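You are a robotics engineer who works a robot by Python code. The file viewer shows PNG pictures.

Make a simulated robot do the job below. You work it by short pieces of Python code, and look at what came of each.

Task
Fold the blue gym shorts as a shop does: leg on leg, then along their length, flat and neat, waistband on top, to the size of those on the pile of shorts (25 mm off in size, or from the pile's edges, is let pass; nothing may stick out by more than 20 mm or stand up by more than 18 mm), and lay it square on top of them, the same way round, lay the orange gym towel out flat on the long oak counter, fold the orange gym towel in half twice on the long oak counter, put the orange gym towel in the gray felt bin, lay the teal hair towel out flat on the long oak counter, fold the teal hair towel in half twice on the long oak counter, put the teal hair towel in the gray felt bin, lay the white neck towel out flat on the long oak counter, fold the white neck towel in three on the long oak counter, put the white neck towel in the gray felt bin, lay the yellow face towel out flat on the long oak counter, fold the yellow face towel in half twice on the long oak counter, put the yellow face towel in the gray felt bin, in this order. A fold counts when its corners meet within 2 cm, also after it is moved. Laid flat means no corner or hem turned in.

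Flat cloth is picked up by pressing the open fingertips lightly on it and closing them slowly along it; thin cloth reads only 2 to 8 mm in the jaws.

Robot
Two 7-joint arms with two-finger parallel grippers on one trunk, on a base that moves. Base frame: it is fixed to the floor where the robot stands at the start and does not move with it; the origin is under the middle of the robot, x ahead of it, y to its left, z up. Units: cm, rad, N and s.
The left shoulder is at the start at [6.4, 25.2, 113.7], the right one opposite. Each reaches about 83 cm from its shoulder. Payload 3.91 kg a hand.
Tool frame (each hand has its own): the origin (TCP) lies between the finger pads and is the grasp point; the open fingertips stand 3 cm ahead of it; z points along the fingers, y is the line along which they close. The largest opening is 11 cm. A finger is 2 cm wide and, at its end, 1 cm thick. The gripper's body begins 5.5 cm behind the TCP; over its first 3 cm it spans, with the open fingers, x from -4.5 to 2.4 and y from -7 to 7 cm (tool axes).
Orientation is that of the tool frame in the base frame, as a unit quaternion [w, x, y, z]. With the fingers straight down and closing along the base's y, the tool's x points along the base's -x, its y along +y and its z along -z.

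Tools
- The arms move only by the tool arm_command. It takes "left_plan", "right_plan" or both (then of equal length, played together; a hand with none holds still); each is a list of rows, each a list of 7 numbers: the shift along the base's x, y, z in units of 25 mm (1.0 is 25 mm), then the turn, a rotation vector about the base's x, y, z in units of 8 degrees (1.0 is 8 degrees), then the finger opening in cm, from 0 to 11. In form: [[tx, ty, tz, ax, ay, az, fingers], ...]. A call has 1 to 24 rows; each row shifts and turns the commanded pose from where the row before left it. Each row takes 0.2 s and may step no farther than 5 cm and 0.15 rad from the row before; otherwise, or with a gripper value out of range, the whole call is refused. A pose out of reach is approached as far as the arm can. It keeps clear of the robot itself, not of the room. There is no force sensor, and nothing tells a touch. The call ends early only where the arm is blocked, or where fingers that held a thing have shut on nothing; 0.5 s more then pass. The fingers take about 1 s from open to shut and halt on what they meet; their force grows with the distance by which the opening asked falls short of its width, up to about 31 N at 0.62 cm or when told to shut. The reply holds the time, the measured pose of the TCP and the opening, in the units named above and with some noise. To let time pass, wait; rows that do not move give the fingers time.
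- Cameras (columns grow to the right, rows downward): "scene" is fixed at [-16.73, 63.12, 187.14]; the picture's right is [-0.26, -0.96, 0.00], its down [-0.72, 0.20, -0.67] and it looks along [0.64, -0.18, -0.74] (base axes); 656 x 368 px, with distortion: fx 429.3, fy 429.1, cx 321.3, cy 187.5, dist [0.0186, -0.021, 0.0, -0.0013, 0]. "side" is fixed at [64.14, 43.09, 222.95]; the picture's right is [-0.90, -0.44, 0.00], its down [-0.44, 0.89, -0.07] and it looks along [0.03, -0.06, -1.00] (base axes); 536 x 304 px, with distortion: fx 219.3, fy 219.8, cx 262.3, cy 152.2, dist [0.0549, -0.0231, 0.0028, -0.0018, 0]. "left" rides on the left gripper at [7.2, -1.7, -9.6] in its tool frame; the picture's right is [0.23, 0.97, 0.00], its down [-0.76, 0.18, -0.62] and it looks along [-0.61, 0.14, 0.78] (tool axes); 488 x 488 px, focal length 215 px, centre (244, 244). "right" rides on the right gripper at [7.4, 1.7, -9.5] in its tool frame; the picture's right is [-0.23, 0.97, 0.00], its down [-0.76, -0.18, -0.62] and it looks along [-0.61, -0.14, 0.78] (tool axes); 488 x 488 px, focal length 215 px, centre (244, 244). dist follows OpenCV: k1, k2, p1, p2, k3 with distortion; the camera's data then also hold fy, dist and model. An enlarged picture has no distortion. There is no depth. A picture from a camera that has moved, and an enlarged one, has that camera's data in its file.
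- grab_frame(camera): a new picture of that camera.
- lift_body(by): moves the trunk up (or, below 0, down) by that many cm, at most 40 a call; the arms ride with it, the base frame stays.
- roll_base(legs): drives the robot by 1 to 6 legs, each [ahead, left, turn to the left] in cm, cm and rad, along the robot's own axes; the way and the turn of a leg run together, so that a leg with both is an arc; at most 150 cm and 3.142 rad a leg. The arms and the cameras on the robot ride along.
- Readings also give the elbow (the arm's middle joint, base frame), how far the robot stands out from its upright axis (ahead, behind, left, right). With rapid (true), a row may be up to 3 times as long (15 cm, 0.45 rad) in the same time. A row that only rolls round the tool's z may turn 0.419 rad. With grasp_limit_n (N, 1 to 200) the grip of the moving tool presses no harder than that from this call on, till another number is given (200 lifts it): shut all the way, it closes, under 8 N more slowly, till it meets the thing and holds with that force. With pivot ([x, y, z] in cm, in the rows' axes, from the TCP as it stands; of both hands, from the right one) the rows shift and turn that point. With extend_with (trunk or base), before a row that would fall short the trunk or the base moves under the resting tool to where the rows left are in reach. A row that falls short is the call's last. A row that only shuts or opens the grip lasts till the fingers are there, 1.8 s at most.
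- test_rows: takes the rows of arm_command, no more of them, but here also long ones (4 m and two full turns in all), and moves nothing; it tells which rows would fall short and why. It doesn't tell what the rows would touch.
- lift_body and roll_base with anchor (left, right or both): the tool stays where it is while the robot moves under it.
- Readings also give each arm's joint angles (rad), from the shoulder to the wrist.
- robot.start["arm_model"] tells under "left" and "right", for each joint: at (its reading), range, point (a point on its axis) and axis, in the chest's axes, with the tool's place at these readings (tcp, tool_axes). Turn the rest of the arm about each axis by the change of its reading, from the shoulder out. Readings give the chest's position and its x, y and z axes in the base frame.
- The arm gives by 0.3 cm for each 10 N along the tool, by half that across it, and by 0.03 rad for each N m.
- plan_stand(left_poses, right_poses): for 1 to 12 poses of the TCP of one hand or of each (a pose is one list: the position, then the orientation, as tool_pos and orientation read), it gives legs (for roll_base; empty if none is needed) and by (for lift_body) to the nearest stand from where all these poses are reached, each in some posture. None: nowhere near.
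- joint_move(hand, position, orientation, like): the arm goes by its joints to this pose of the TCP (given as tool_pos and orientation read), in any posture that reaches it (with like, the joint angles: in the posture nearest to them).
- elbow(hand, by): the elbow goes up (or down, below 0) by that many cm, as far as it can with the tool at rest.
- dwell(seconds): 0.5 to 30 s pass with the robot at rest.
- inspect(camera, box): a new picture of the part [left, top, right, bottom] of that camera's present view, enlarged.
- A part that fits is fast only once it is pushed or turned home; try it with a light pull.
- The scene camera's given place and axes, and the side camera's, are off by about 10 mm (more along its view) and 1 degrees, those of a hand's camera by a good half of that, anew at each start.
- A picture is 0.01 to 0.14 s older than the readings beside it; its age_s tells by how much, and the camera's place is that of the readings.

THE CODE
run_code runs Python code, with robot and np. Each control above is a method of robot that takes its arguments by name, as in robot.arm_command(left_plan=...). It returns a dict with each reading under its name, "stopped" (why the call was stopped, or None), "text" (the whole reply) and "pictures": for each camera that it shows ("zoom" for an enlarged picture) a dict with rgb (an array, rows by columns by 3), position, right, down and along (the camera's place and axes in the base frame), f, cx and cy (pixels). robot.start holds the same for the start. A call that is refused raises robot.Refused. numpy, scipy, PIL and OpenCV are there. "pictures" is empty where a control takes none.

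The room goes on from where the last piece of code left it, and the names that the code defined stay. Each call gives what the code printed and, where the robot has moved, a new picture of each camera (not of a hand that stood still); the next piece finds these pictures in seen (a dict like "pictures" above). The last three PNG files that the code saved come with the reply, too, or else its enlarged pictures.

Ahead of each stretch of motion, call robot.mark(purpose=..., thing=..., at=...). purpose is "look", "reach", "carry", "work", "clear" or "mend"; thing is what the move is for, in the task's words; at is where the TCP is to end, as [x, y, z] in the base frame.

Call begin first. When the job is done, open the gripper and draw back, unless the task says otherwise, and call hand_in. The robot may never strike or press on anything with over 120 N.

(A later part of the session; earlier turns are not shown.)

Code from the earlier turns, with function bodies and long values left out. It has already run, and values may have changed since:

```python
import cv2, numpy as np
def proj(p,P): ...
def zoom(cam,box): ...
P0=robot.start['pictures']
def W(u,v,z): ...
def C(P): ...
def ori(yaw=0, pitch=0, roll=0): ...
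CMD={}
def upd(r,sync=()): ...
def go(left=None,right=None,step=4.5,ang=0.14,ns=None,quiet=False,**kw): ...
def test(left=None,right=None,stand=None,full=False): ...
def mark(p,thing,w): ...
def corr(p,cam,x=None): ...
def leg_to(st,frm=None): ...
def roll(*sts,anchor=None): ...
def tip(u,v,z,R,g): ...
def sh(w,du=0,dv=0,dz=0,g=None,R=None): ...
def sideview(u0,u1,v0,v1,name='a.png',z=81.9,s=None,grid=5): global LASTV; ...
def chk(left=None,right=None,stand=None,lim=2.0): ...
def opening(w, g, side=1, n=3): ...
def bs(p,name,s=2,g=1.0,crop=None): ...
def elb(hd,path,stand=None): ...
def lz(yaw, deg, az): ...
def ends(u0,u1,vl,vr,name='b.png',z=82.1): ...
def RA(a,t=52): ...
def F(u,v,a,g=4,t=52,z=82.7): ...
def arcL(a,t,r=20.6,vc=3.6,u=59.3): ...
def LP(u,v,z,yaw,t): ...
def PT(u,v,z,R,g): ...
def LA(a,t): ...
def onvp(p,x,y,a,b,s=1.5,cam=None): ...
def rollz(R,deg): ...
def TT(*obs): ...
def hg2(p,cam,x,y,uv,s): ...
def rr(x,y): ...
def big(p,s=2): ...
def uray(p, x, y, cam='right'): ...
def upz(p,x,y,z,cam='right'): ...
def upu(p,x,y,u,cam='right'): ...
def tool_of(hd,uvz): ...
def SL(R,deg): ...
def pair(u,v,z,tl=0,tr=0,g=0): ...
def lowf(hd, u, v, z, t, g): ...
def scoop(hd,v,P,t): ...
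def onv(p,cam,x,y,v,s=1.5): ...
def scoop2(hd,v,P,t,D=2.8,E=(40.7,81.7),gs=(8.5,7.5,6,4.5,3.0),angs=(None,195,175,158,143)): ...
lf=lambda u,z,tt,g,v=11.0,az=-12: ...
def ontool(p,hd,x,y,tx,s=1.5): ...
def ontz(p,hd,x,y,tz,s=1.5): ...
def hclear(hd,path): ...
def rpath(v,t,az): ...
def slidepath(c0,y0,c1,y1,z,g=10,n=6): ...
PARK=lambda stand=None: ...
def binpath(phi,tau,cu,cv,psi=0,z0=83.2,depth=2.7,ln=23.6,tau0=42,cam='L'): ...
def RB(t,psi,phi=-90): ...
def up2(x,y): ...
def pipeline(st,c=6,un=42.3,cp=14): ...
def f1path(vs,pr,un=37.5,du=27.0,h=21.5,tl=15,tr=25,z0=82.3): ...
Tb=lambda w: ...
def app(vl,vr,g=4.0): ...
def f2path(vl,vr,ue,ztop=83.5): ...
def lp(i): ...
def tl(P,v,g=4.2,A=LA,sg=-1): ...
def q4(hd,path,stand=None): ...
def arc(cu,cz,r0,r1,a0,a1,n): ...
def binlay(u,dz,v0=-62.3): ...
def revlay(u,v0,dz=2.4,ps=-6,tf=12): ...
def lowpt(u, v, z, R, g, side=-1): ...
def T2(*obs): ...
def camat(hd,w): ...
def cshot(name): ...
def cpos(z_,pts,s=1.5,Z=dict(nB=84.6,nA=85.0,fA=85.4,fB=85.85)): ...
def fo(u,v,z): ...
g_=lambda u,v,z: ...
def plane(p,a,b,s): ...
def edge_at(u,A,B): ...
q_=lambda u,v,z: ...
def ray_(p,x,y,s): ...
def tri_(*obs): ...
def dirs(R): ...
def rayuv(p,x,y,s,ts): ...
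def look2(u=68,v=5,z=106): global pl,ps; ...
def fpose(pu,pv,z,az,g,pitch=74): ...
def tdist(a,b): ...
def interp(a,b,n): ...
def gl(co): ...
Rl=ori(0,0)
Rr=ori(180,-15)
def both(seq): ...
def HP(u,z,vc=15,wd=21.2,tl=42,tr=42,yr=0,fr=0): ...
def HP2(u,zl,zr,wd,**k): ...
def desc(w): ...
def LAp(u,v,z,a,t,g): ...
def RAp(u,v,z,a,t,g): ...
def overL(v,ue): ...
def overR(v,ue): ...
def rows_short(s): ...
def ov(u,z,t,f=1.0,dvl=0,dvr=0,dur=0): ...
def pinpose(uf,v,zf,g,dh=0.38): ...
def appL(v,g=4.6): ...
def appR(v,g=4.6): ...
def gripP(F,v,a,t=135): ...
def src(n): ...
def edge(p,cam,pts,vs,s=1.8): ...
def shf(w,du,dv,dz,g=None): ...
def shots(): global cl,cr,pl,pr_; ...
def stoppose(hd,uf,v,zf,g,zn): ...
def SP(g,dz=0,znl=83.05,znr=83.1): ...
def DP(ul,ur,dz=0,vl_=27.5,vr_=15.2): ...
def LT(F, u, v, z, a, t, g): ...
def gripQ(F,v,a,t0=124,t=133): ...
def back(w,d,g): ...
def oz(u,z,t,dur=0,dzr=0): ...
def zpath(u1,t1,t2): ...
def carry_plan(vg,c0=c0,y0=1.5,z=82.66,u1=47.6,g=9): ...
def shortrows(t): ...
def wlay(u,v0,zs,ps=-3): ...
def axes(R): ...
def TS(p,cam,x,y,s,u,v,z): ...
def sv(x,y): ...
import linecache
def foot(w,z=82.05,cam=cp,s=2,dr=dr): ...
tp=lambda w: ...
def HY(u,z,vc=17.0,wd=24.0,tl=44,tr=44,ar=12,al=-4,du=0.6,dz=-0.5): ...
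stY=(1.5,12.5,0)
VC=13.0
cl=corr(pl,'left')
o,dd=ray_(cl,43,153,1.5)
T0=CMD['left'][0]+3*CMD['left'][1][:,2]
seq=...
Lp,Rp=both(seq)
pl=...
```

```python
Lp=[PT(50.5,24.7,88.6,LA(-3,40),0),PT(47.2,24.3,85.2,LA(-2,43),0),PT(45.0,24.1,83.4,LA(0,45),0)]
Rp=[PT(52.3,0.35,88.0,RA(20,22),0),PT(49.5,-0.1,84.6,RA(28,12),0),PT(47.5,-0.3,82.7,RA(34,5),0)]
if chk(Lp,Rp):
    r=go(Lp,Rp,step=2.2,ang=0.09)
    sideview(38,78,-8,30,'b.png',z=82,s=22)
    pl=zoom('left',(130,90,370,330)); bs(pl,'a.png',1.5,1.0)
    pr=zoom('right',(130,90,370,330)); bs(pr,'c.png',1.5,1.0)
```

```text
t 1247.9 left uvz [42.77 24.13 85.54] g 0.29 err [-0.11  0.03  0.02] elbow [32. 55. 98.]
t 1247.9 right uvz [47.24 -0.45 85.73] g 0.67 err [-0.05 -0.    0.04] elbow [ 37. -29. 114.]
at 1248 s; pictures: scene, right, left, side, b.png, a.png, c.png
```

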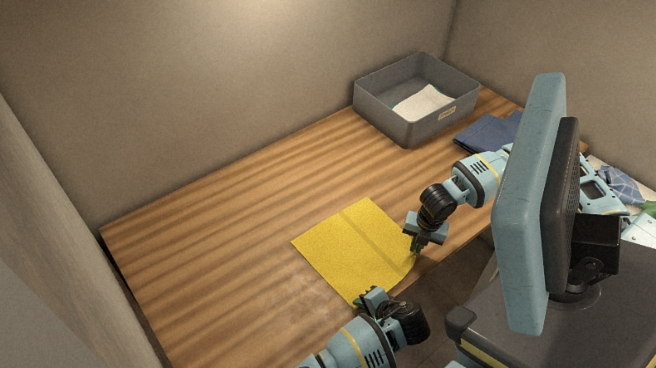

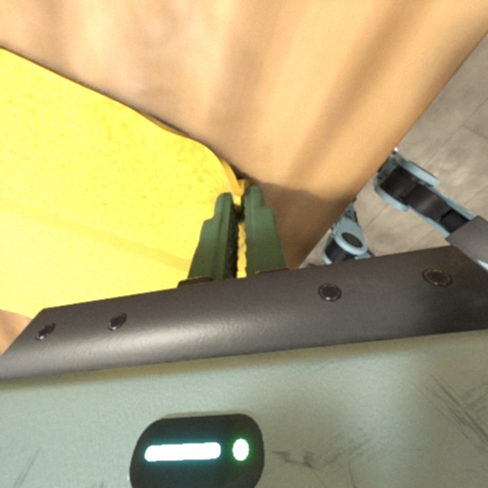

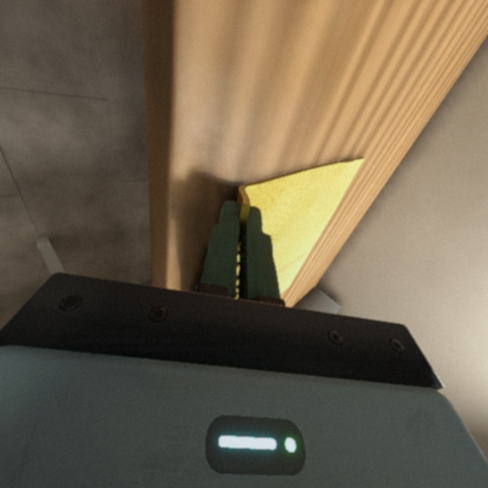

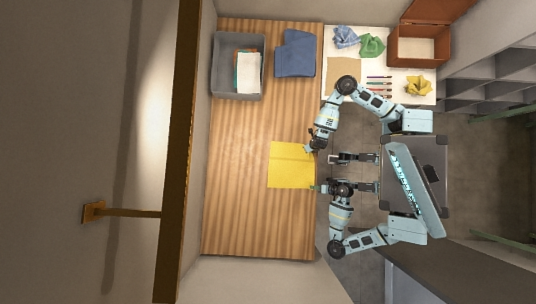

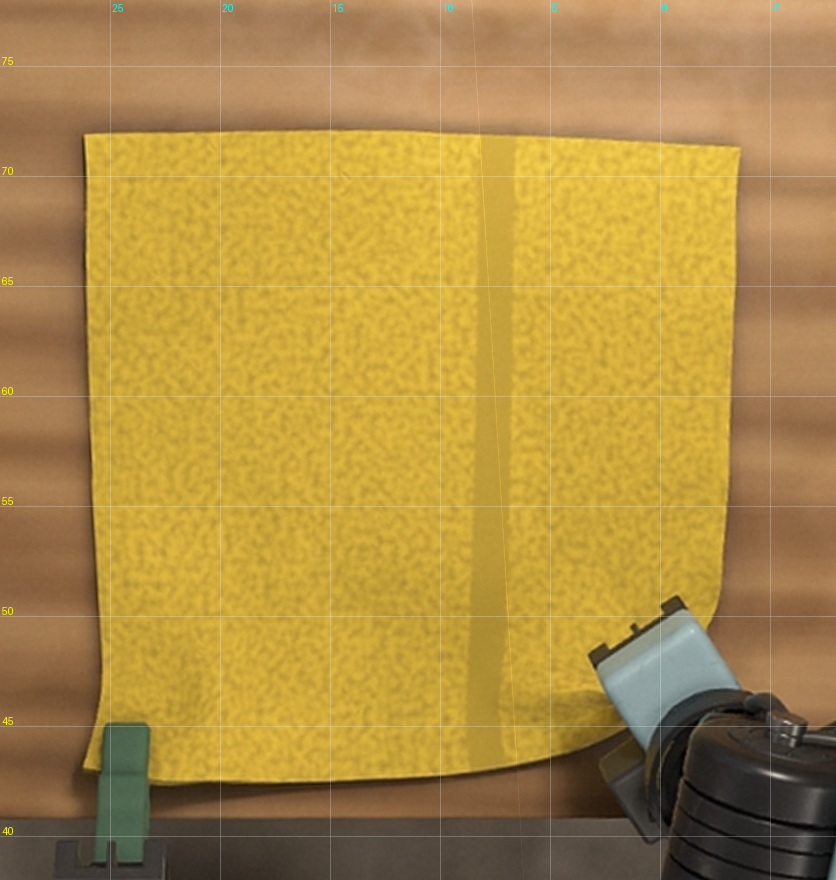

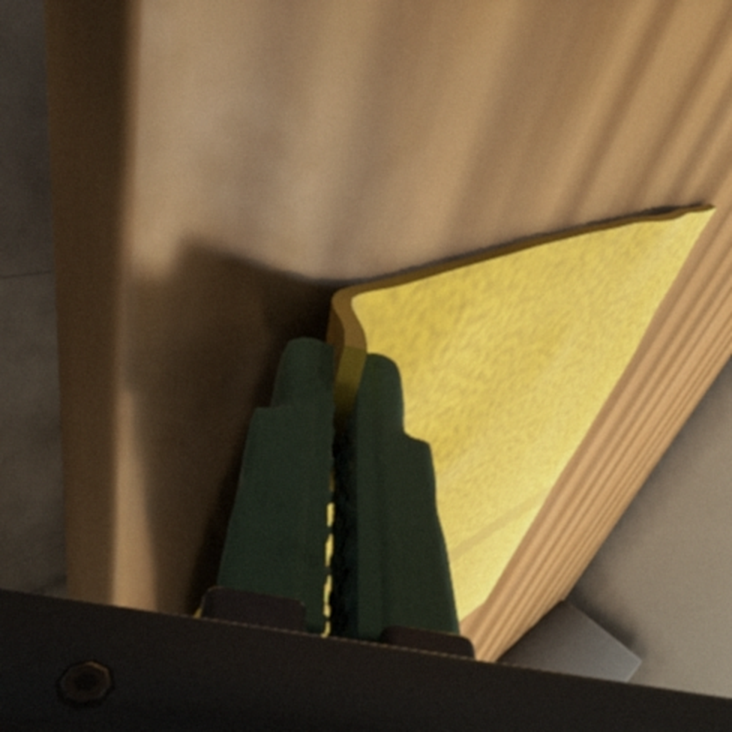

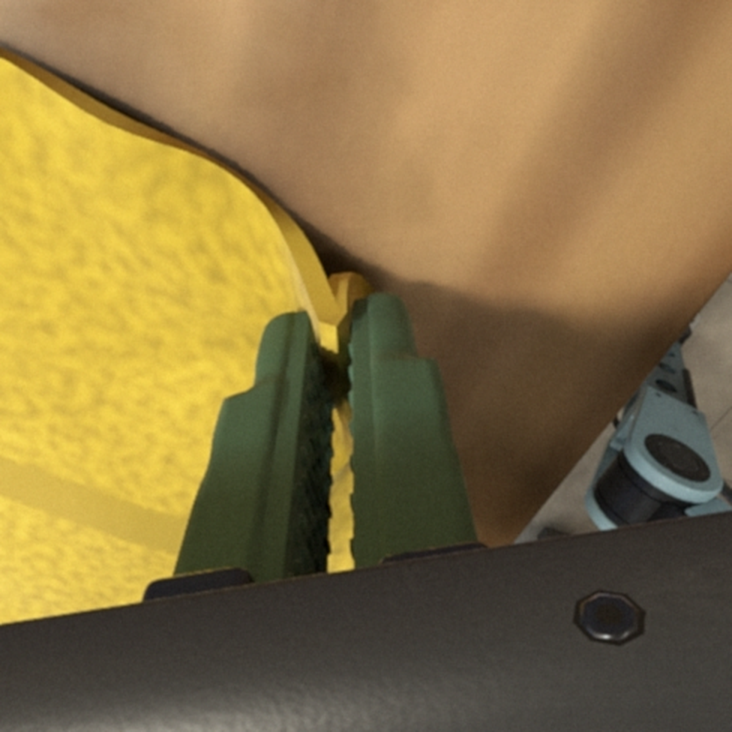

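```python
wr=PT(47.3,-0.35,81.98,RA(36,1),0)
wl=CMD['left']
Ro=[wr]+opening(wr,4.4,-1,n=4)
Lo=[sh(wl,dz=-0.4)]; Lo+=opening(Lo[0],2.6,-1,n=4)
if chk(Lo,Ro):
    mark('clear','yellow face towel',Ro[-1])
    r=go(Lo,Ro,ns=[2,2,2,2,2])
    pl=zoom('left',(130,90,370,330)); bs(pl,'a.png',1.5,1.0)
    pr=zoom('right',(130,90,370,330)); bs(pr,'c.png',1.5,1.0)
```

```text
t 1250.2 left uvz [43.48 24.06 85.8 ] g 2.59 err [-0.07 -0.04  0.01] elbow [33. 55. 98.]
t 1250.2 right uvz [45.75 -1.46 85.04] g 4.37 err [-0.01  0.01  0.09] elbow [ 37. -30. 114.]
at 1250 s; pictures: scene, right, left, side, a.png, c.png
```

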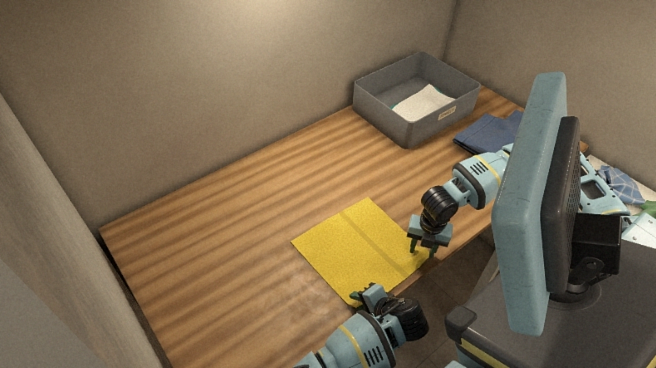

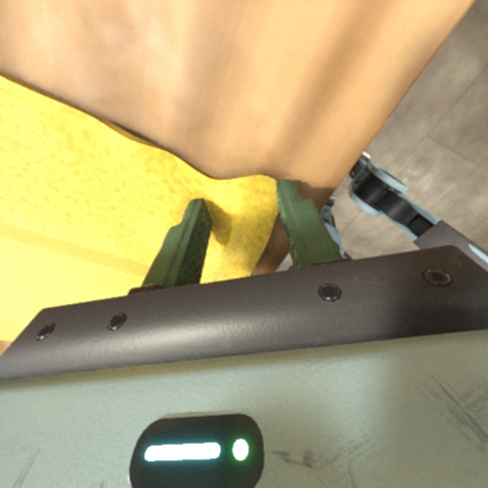

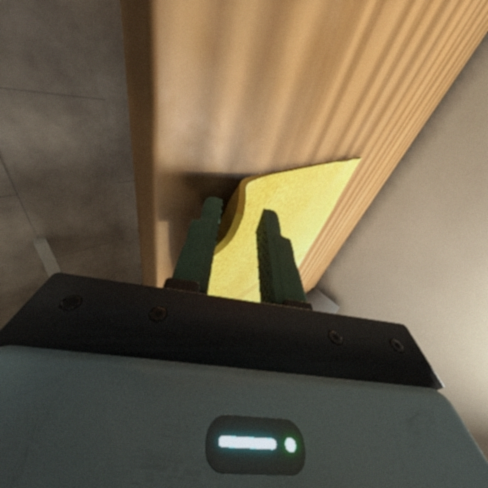

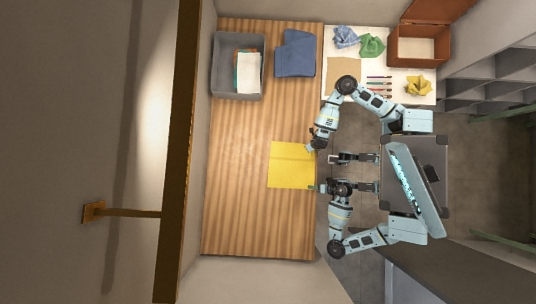

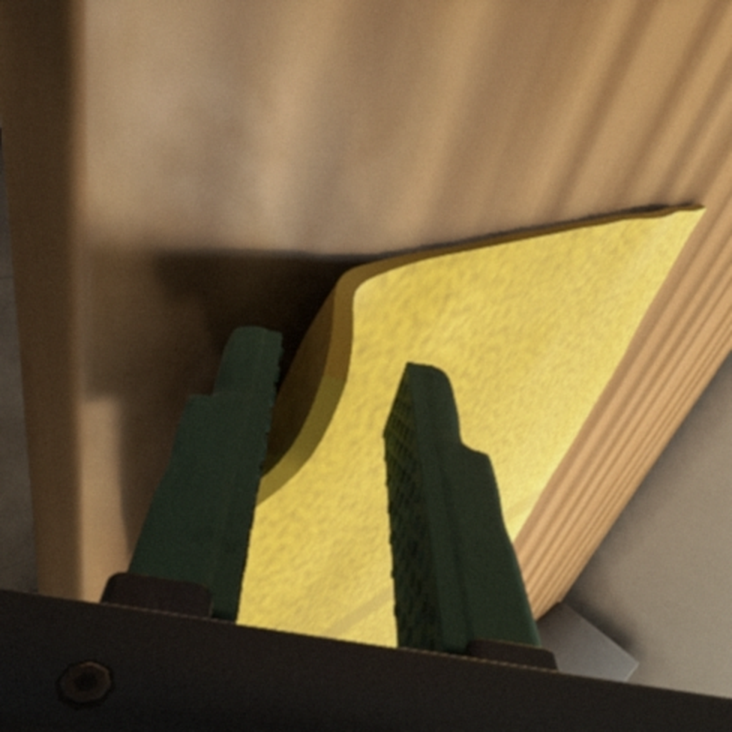

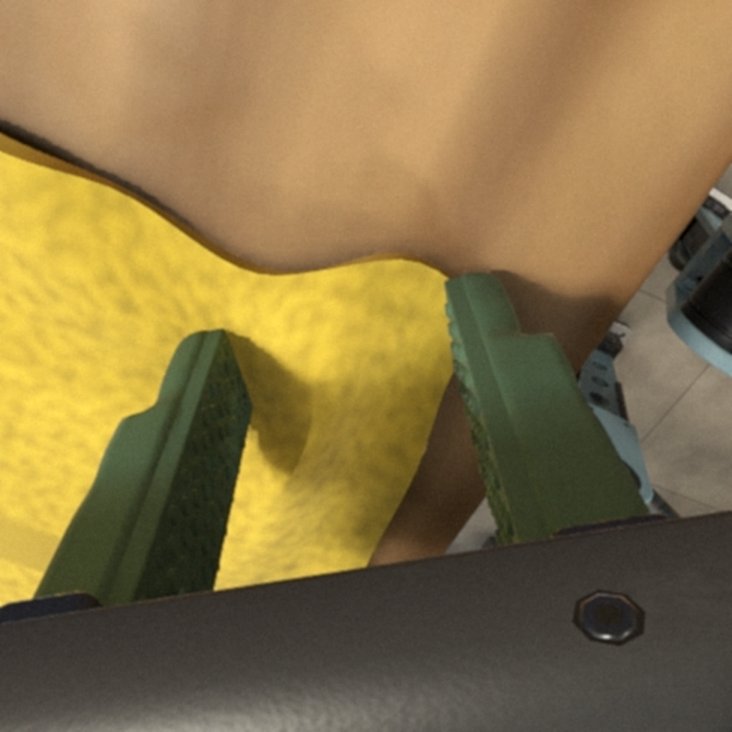

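```python
Ro=[opening(wr,5.9,-1,n=1)[-1]]*2
wl=CMD['left']
Lo=[sh(wl,du=-1.8),sh(wl,du=-3.8,dz=0.3)]
if chk(Lo,Ro):
    r=go(Lo,Ro,ns=[3,2])
    pl=zoom('left',(130,90,370,330)); bs(pl,'a.png',1.5,1.0)
    pr=zoom('right',(130,90,370,330)); bs(pr,'c.png',1.5,1.0)
```

```text
t 1251.7 left uvz [39.7  24.09 86.06] g 2.59 err [-0.05 -0.01 -0.03] elbow [32. 54. 97.]
t 1251.7 right uvz [45.11 -1.88 85.04] g 5.86 err [-0.05  0.03  0.11] elbow [ 36. -30. 114.]
at 1252 s; pictures: scene, right, left, side, a.png, c.png
```

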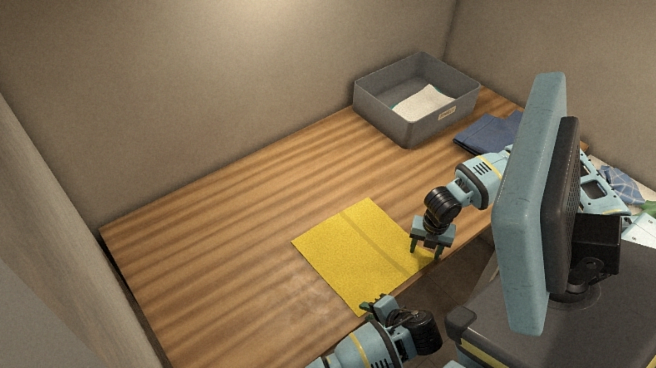

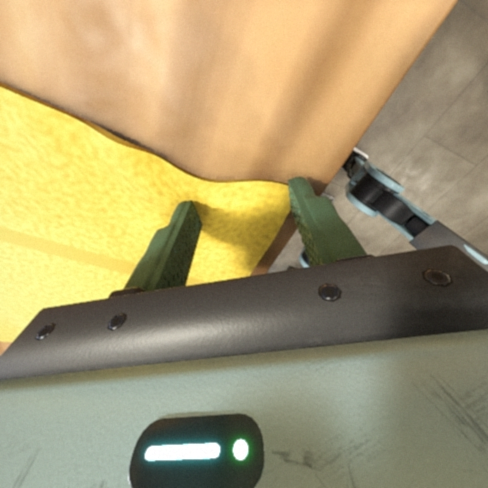

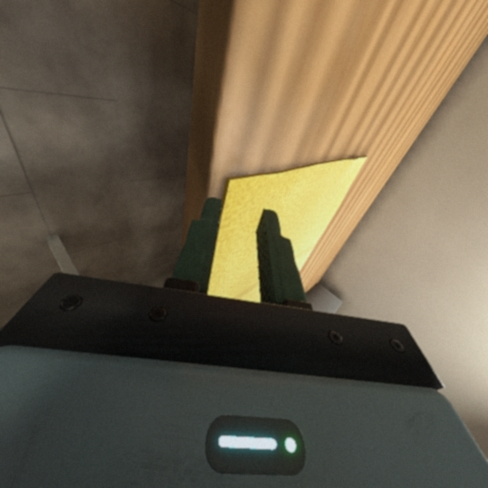

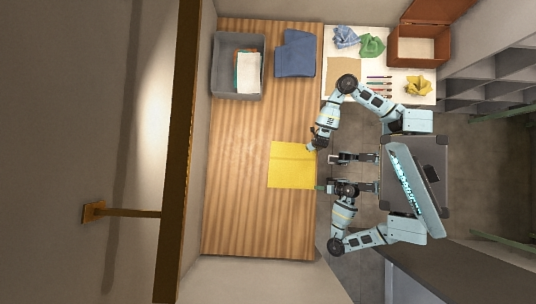

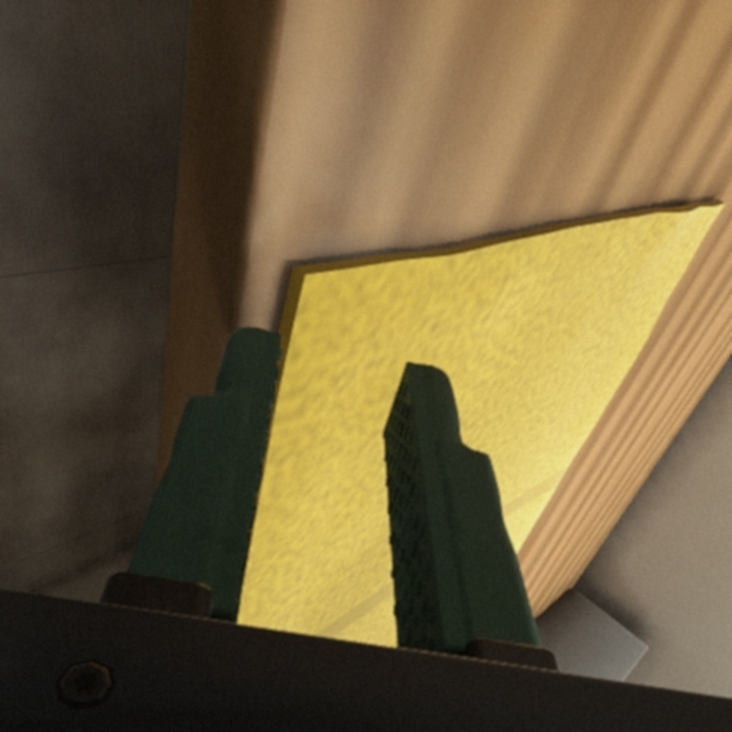

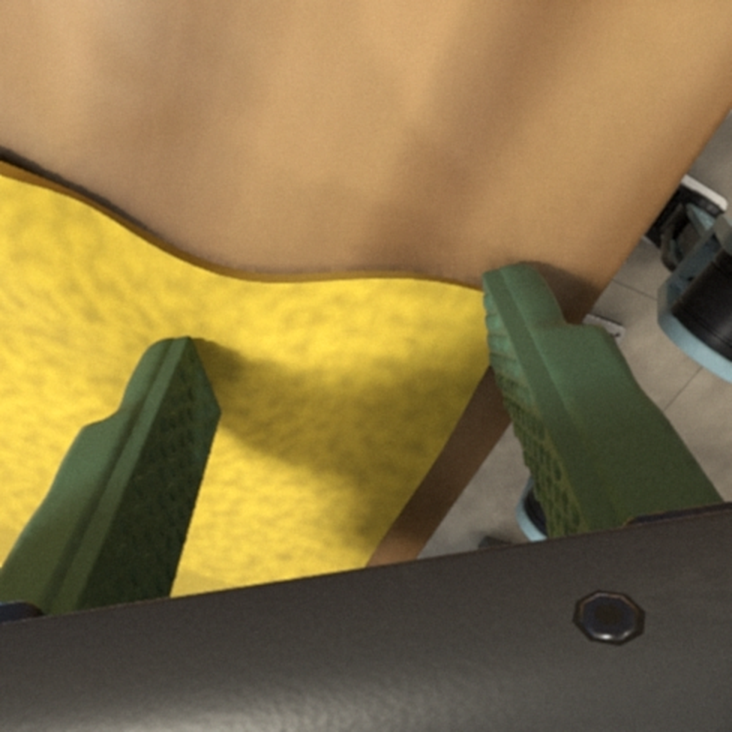

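```python
wr2=CMD['right']; wl=CMD['left']
Ro=[sh(wr2,dz=1.5),PT(48,-7,88,ori(138,-3),6.2),PT(57,-11,92,ori(155,-8),6.4)]
Lo=[sh(wl,dz=2,du=-0.3),PT(42.5,28,87.5,lz(-70,30,0),4),PT(44,32,91,lz(-45,15,0),6)]
if chk(Lo,Ro):
    mark('clear','yellow face towel',Ro[-1])
    r=go(Lo,Ro,step=[1.5,3.5,4])
    r=robot.dwell(seconds=1.5); upd(r)
    sideview(38,78,-8,30,'b.png',z=82,s=26)
    c=proj(P0['scene'],W(56,11,82))
    ps=zoom('scene',(int(c[0]-85),int(c[1]-65),int(c[0]+85),int(c[1]+65))); bs(ps,'a.png',1.4,1.0)
```

```text
CLOSE {('left', 'lwall'): (0.4, 'elbow', 9)}
t 1254.7 left uvz [43.11 31.98 93.9 ] g 5.99 err [-0.11 -0.02  0.  ] elbow [ 31.  61. 104.]
t 1254.7 right uvz [ 56.57 -10.82  95.01] g 6.46 err [-0.05  0.01  0.04] elbow [ 34. -33. 119.]
at 1256 s; pictures: scene, right, left, side, b.png, a.png
```

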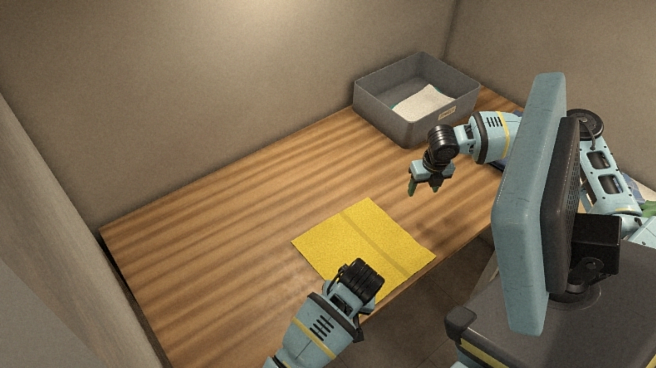

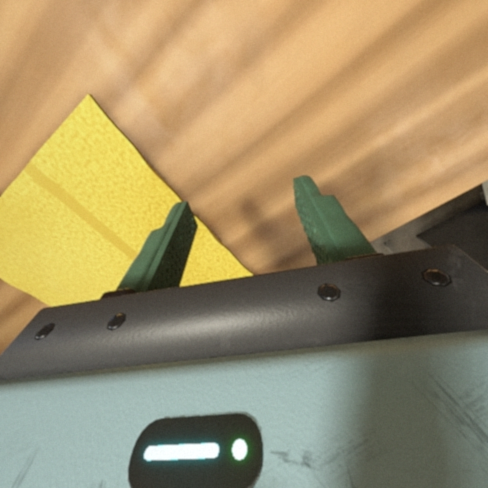

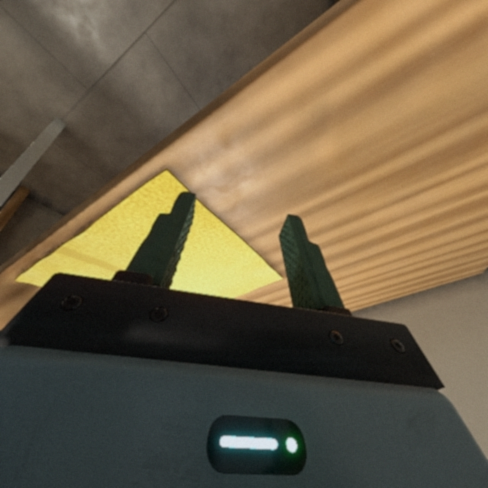

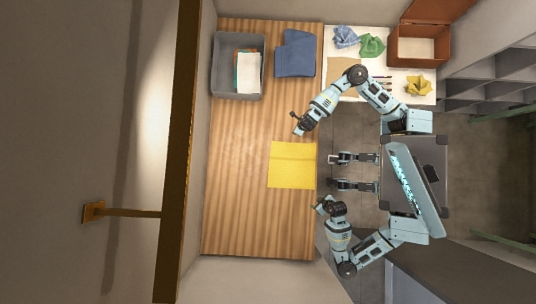

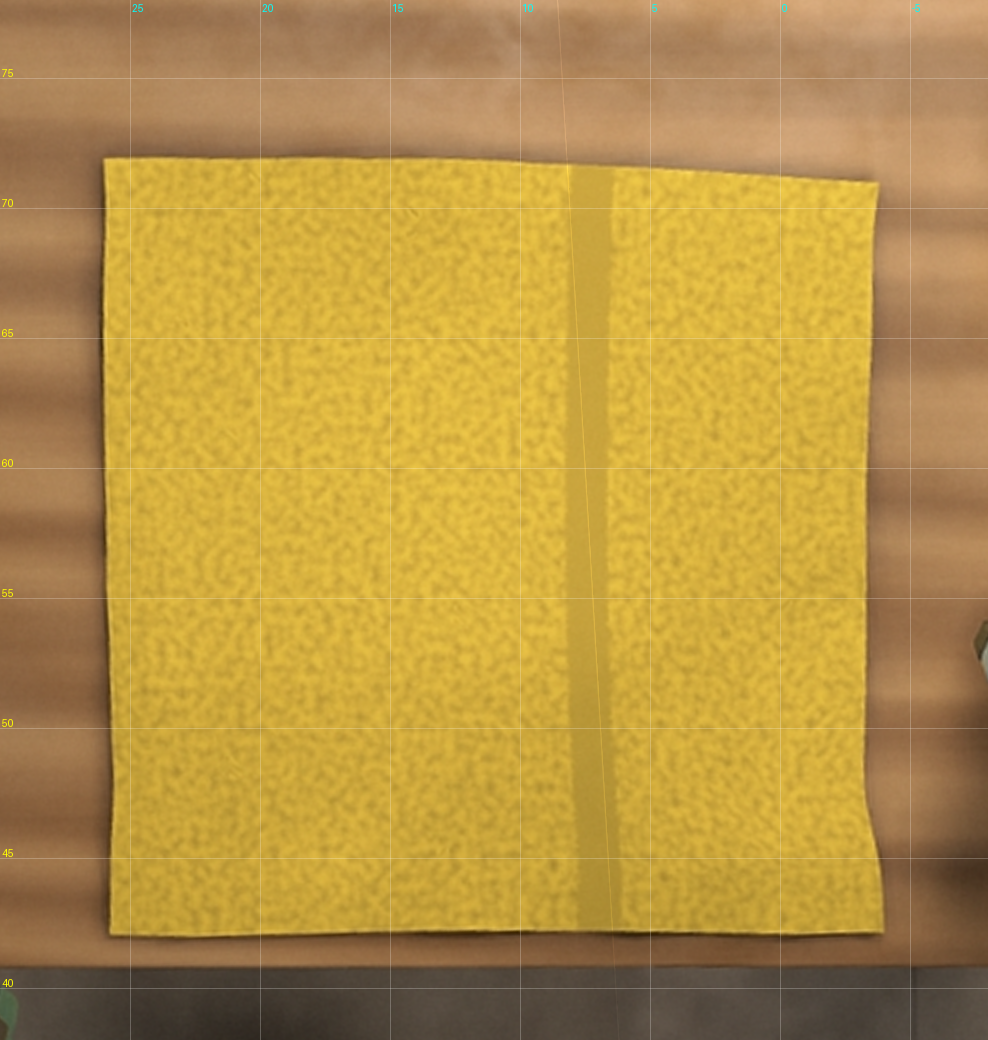

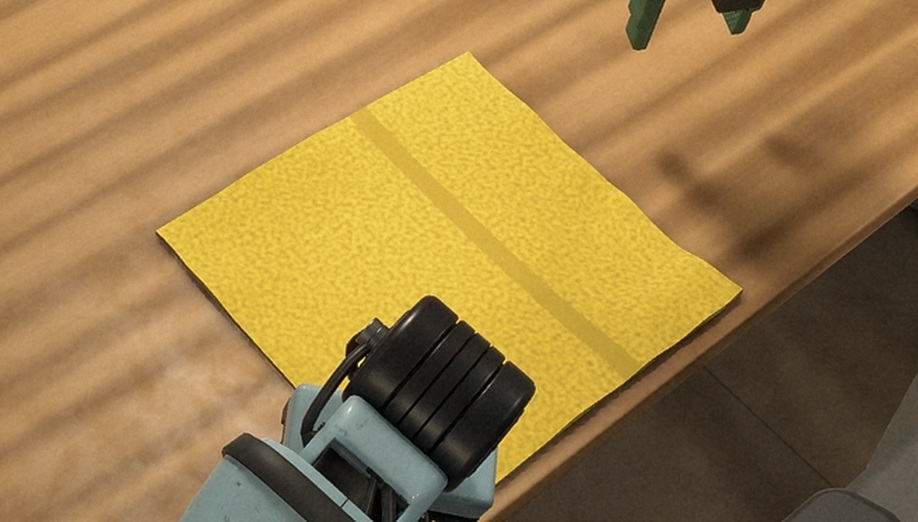

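```python
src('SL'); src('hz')
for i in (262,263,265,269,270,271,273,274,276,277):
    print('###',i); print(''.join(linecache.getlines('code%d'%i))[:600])
for tl_ in (15,25,35,45):
    for un,v in ((37.8,5),(37.8,8)):
        print(tl_,un,v,test([PT(44.4,11,84,Rl,5.6),PT(38,19,96,Rl,0),PT(un,v,83.2,SL(Rl,tl_),0)],None))
for tr_ in (25,35,45):
    print(tr_,test(None,[PT(69.4,11,84,Rr,5.6),PT(62.8,19,96,ori(180,-20),0),PT(62.8,5,83.2,SL(ori(180,-20),tr_),0)]))
```

```text
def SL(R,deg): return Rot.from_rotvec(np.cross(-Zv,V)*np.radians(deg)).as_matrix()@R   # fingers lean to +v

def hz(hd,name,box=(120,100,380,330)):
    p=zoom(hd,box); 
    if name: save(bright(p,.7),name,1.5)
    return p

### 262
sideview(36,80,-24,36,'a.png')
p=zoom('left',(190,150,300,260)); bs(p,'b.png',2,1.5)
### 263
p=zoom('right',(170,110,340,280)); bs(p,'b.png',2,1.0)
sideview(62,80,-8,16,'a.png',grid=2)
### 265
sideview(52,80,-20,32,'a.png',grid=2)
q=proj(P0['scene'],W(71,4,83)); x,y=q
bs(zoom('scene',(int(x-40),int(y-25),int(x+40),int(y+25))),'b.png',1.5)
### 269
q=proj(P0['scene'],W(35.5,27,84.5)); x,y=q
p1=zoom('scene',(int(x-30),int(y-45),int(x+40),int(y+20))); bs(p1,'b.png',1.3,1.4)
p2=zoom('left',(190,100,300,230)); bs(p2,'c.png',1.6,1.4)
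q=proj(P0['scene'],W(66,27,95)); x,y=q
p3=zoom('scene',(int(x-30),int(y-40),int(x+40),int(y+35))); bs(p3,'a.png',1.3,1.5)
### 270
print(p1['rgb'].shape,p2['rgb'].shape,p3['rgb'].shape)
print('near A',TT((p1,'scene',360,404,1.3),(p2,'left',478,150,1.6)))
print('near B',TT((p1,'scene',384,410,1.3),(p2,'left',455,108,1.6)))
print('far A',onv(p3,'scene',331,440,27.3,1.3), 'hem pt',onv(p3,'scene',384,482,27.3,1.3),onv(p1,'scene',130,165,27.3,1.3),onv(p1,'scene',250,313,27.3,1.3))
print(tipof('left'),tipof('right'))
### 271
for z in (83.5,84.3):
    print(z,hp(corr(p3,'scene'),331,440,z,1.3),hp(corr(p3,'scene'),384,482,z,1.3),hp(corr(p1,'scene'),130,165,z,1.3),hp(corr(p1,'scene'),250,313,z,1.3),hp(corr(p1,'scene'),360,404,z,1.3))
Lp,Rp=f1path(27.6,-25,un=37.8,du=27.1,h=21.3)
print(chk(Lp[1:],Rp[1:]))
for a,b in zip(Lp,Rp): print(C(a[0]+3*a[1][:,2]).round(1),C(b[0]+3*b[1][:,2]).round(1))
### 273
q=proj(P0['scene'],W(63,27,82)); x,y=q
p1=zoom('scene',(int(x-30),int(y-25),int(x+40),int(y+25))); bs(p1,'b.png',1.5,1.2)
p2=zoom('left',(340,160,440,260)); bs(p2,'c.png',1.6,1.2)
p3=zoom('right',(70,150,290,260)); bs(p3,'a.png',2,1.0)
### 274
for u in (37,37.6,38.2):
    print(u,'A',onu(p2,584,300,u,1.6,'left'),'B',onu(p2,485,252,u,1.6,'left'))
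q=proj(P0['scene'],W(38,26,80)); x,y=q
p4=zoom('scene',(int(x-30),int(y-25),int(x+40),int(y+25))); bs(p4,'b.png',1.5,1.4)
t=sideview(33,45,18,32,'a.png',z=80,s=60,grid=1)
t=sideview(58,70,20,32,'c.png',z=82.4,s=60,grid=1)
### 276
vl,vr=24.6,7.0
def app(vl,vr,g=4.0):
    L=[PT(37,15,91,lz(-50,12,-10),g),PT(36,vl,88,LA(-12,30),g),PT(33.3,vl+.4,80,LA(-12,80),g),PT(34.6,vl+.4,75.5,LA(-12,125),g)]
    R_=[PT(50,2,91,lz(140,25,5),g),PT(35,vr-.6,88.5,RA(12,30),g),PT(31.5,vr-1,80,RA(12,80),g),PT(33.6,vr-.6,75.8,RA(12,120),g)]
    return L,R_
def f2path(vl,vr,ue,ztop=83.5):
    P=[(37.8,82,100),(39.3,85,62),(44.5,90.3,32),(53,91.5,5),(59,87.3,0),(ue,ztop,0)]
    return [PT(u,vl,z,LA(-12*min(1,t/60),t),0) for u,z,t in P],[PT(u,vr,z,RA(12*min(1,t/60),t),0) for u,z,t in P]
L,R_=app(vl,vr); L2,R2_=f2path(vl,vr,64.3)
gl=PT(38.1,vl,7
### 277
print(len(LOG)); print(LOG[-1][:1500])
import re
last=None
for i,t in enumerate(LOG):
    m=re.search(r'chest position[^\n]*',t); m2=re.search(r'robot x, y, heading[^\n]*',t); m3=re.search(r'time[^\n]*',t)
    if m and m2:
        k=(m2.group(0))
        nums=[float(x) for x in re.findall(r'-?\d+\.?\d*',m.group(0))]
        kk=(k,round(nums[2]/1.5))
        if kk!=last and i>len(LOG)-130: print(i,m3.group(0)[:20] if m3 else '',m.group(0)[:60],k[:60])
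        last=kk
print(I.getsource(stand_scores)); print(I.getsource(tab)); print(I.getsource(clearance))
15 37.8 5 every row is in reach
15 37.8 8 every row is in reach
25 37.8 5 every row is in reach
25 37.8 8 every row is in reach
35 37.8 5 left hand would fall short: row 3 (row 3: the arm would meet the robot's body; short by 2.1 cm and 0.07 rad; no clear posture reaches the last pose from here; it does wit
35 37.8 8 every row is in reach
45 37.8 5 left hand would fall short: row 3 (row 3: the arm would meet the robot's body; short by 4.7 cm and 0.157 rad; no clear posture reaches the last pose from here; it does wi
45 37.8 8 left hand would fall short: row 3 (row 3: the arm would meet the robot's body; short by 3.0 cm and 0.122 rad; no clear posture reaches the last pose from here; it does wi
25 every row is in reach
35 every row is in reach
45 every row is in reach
at 1256 s; pictures: scene, side
```

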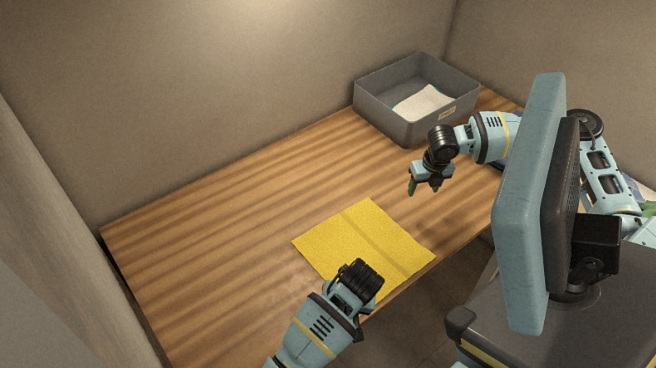

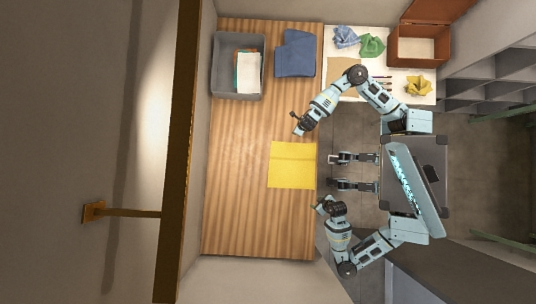

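```python
Rf=SL(ori(180,-10),0.8)
L=[PT(44.5,20,88.5,lz(-18,5,0),5.7),tip(44.4,12,85,Rl,5.7),tip(44.4,10.95,83.0,Rl,5.7)]
R_=[PT(65,2,89,ori(172,-10),5.9),tip(69.0,10,85,Rf,5.7),tip(69.4,11.1,83.0,Rf,5.7)]
print(test(L,R_+[tip(69.4,11.1,81.6,Rf,5.7)]))
if chk(L,R_):
    mark('reach','yellow face towel',L[-1]); go(L,R_,step=[4,3.5,1.5])
    pl=zoom('left',(40,60,450,470)); pr=zoom('right',(40,60,450,470)); bs(pl,'a.png',2,1); bs(pr,'b.png',2,1)
    sideview(38,78,-8,30,'c.png',z=82,s=26)
```

```text
every row is in reach
t 1258.9 left uvz [44.24 10.95 85.95] g 5.69 err [-0.16  0.   -0.05] elbow [ 39.  41. 102.]
t 1258.9 right uvz [68.86 10.96 86.18] g 5.86 err [-0.02 -0.1   0.08] elbow [ 41.  -7. 110.]
at 1259 s; pictures: scene, right, left, side, a.png, b.png, c.png
```

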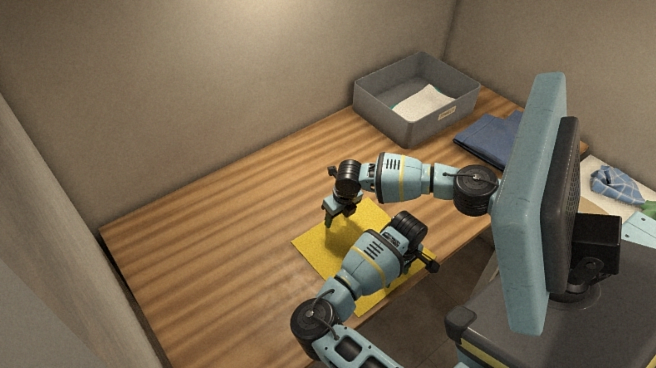

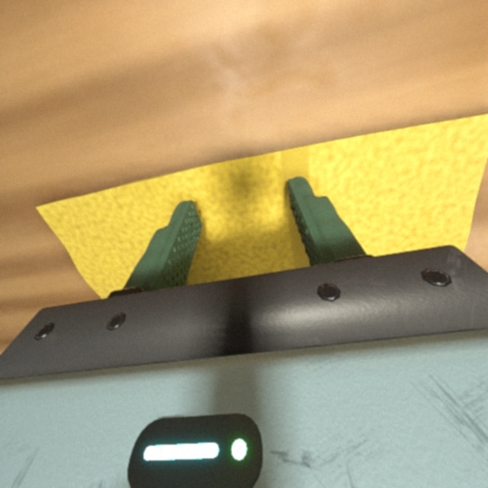

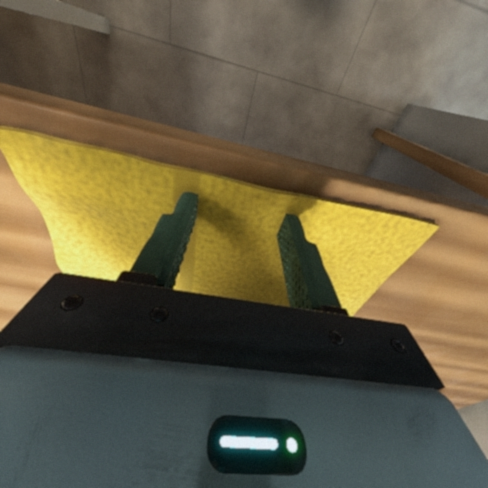

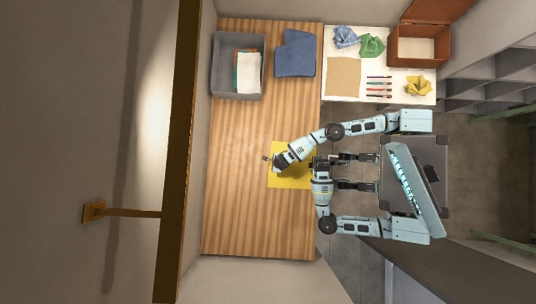

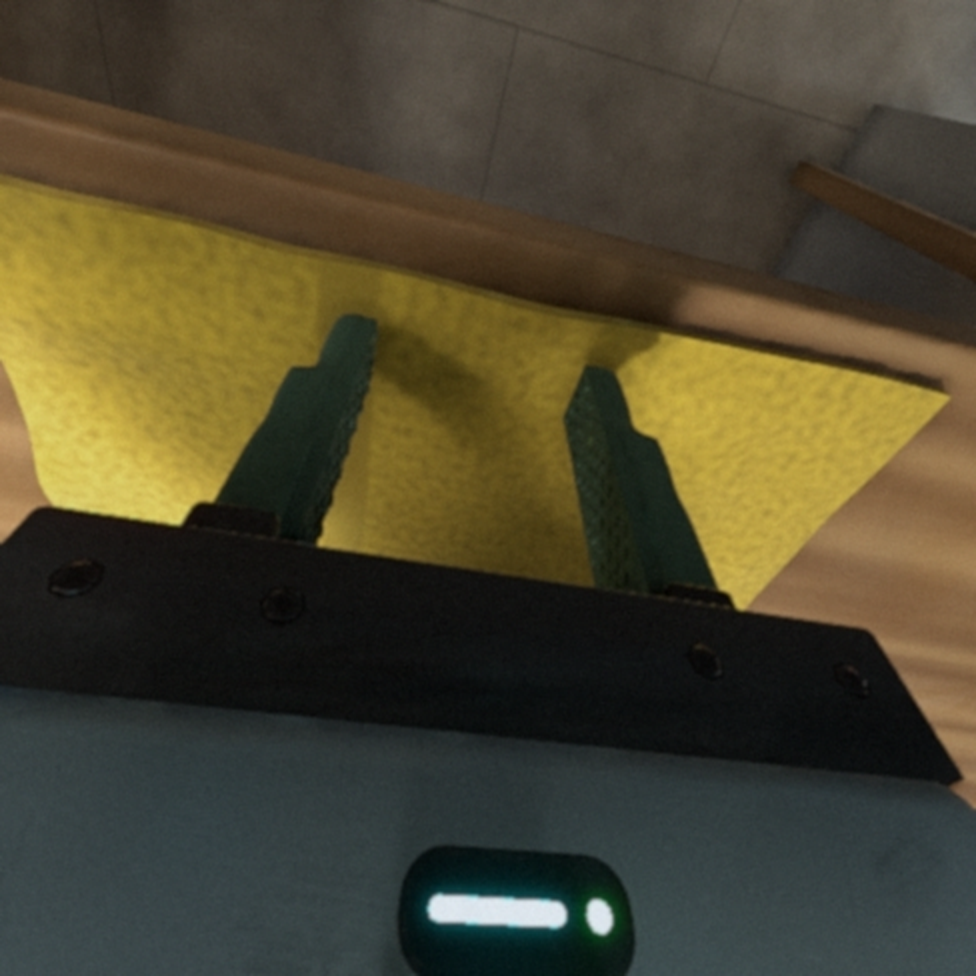

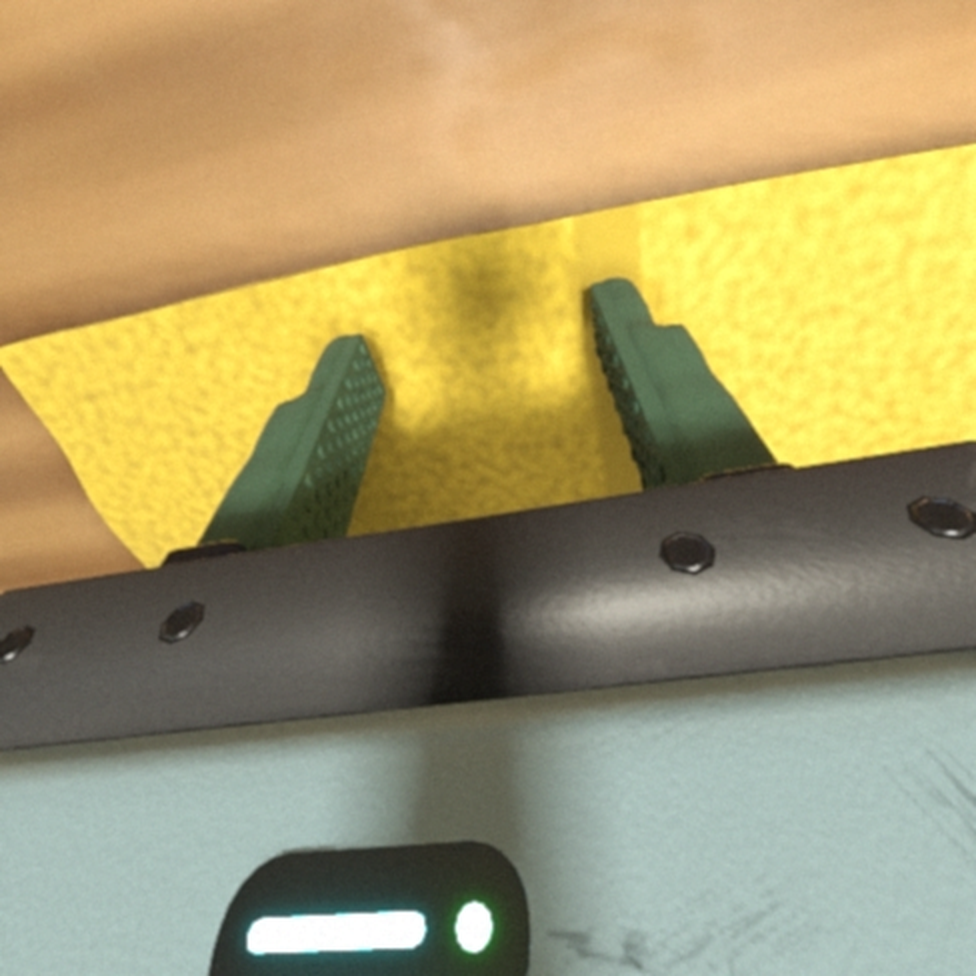

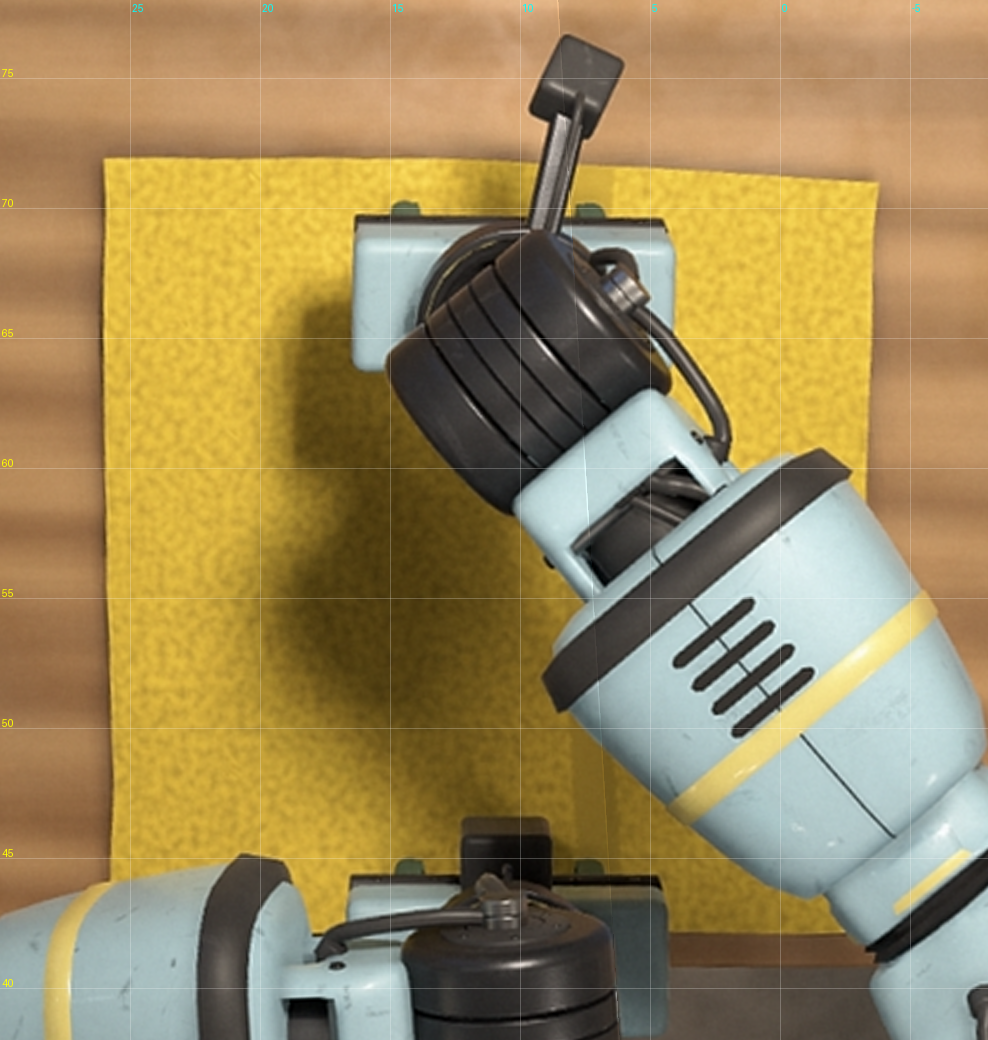

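```python
wl=tip(44.45,11.1,81.62,Rl,5.7); wr=tip(69.45,11.32,81.74,Rf,5.86)
r=go([sh(wl,dz=0.7),wl],[sh(wr,dz=0.7),wr],ns=[1,2])
mark('work','yellow face towel',wl)
r=go([sh(wl,g=4.9),sh(wl,g=4.0),sh(wl,g=3.2)],[sh(wr,g=4.9),sh(wr,g=4.0),sh(wr,g=3.2)],ns=[1,1,1])
pl=zoom('left',(100,100,390,390)); pr=zoom('right',(100,100,390,390)); bs(pl,'a.png',1.5,1); bs(pr,'b.png',1.5,1)
sideview(38,78,-8,30,'c.png',z=82,s=26)
```

```text
t 1259.8 left uvz [44.35 11.1  84.92] g 5.69 err [-0.1  0.   0.3] elbow [ 39.  41. 101.]
t 1259.8 right uvz [68.95 11.25 85.21] g 5.86 err [ 0.02 -0.03  0.37] elbow [ 40.  -6. 110.]
t 1261.3 left uvz [44.38 11.05 84.93] g 3.18 err [-0.07 -0.05  0.31] elbow [ 39.  41. 101.]
t 1261.3 right uvz [68.92 11.24 85.17] g 3.22 err [-0.01 -0.04  0.33] elbow [ 40.  -6. 110.]
at 1261 s; pictures: scene, right, left, side, a.png, b.png, c.png
```

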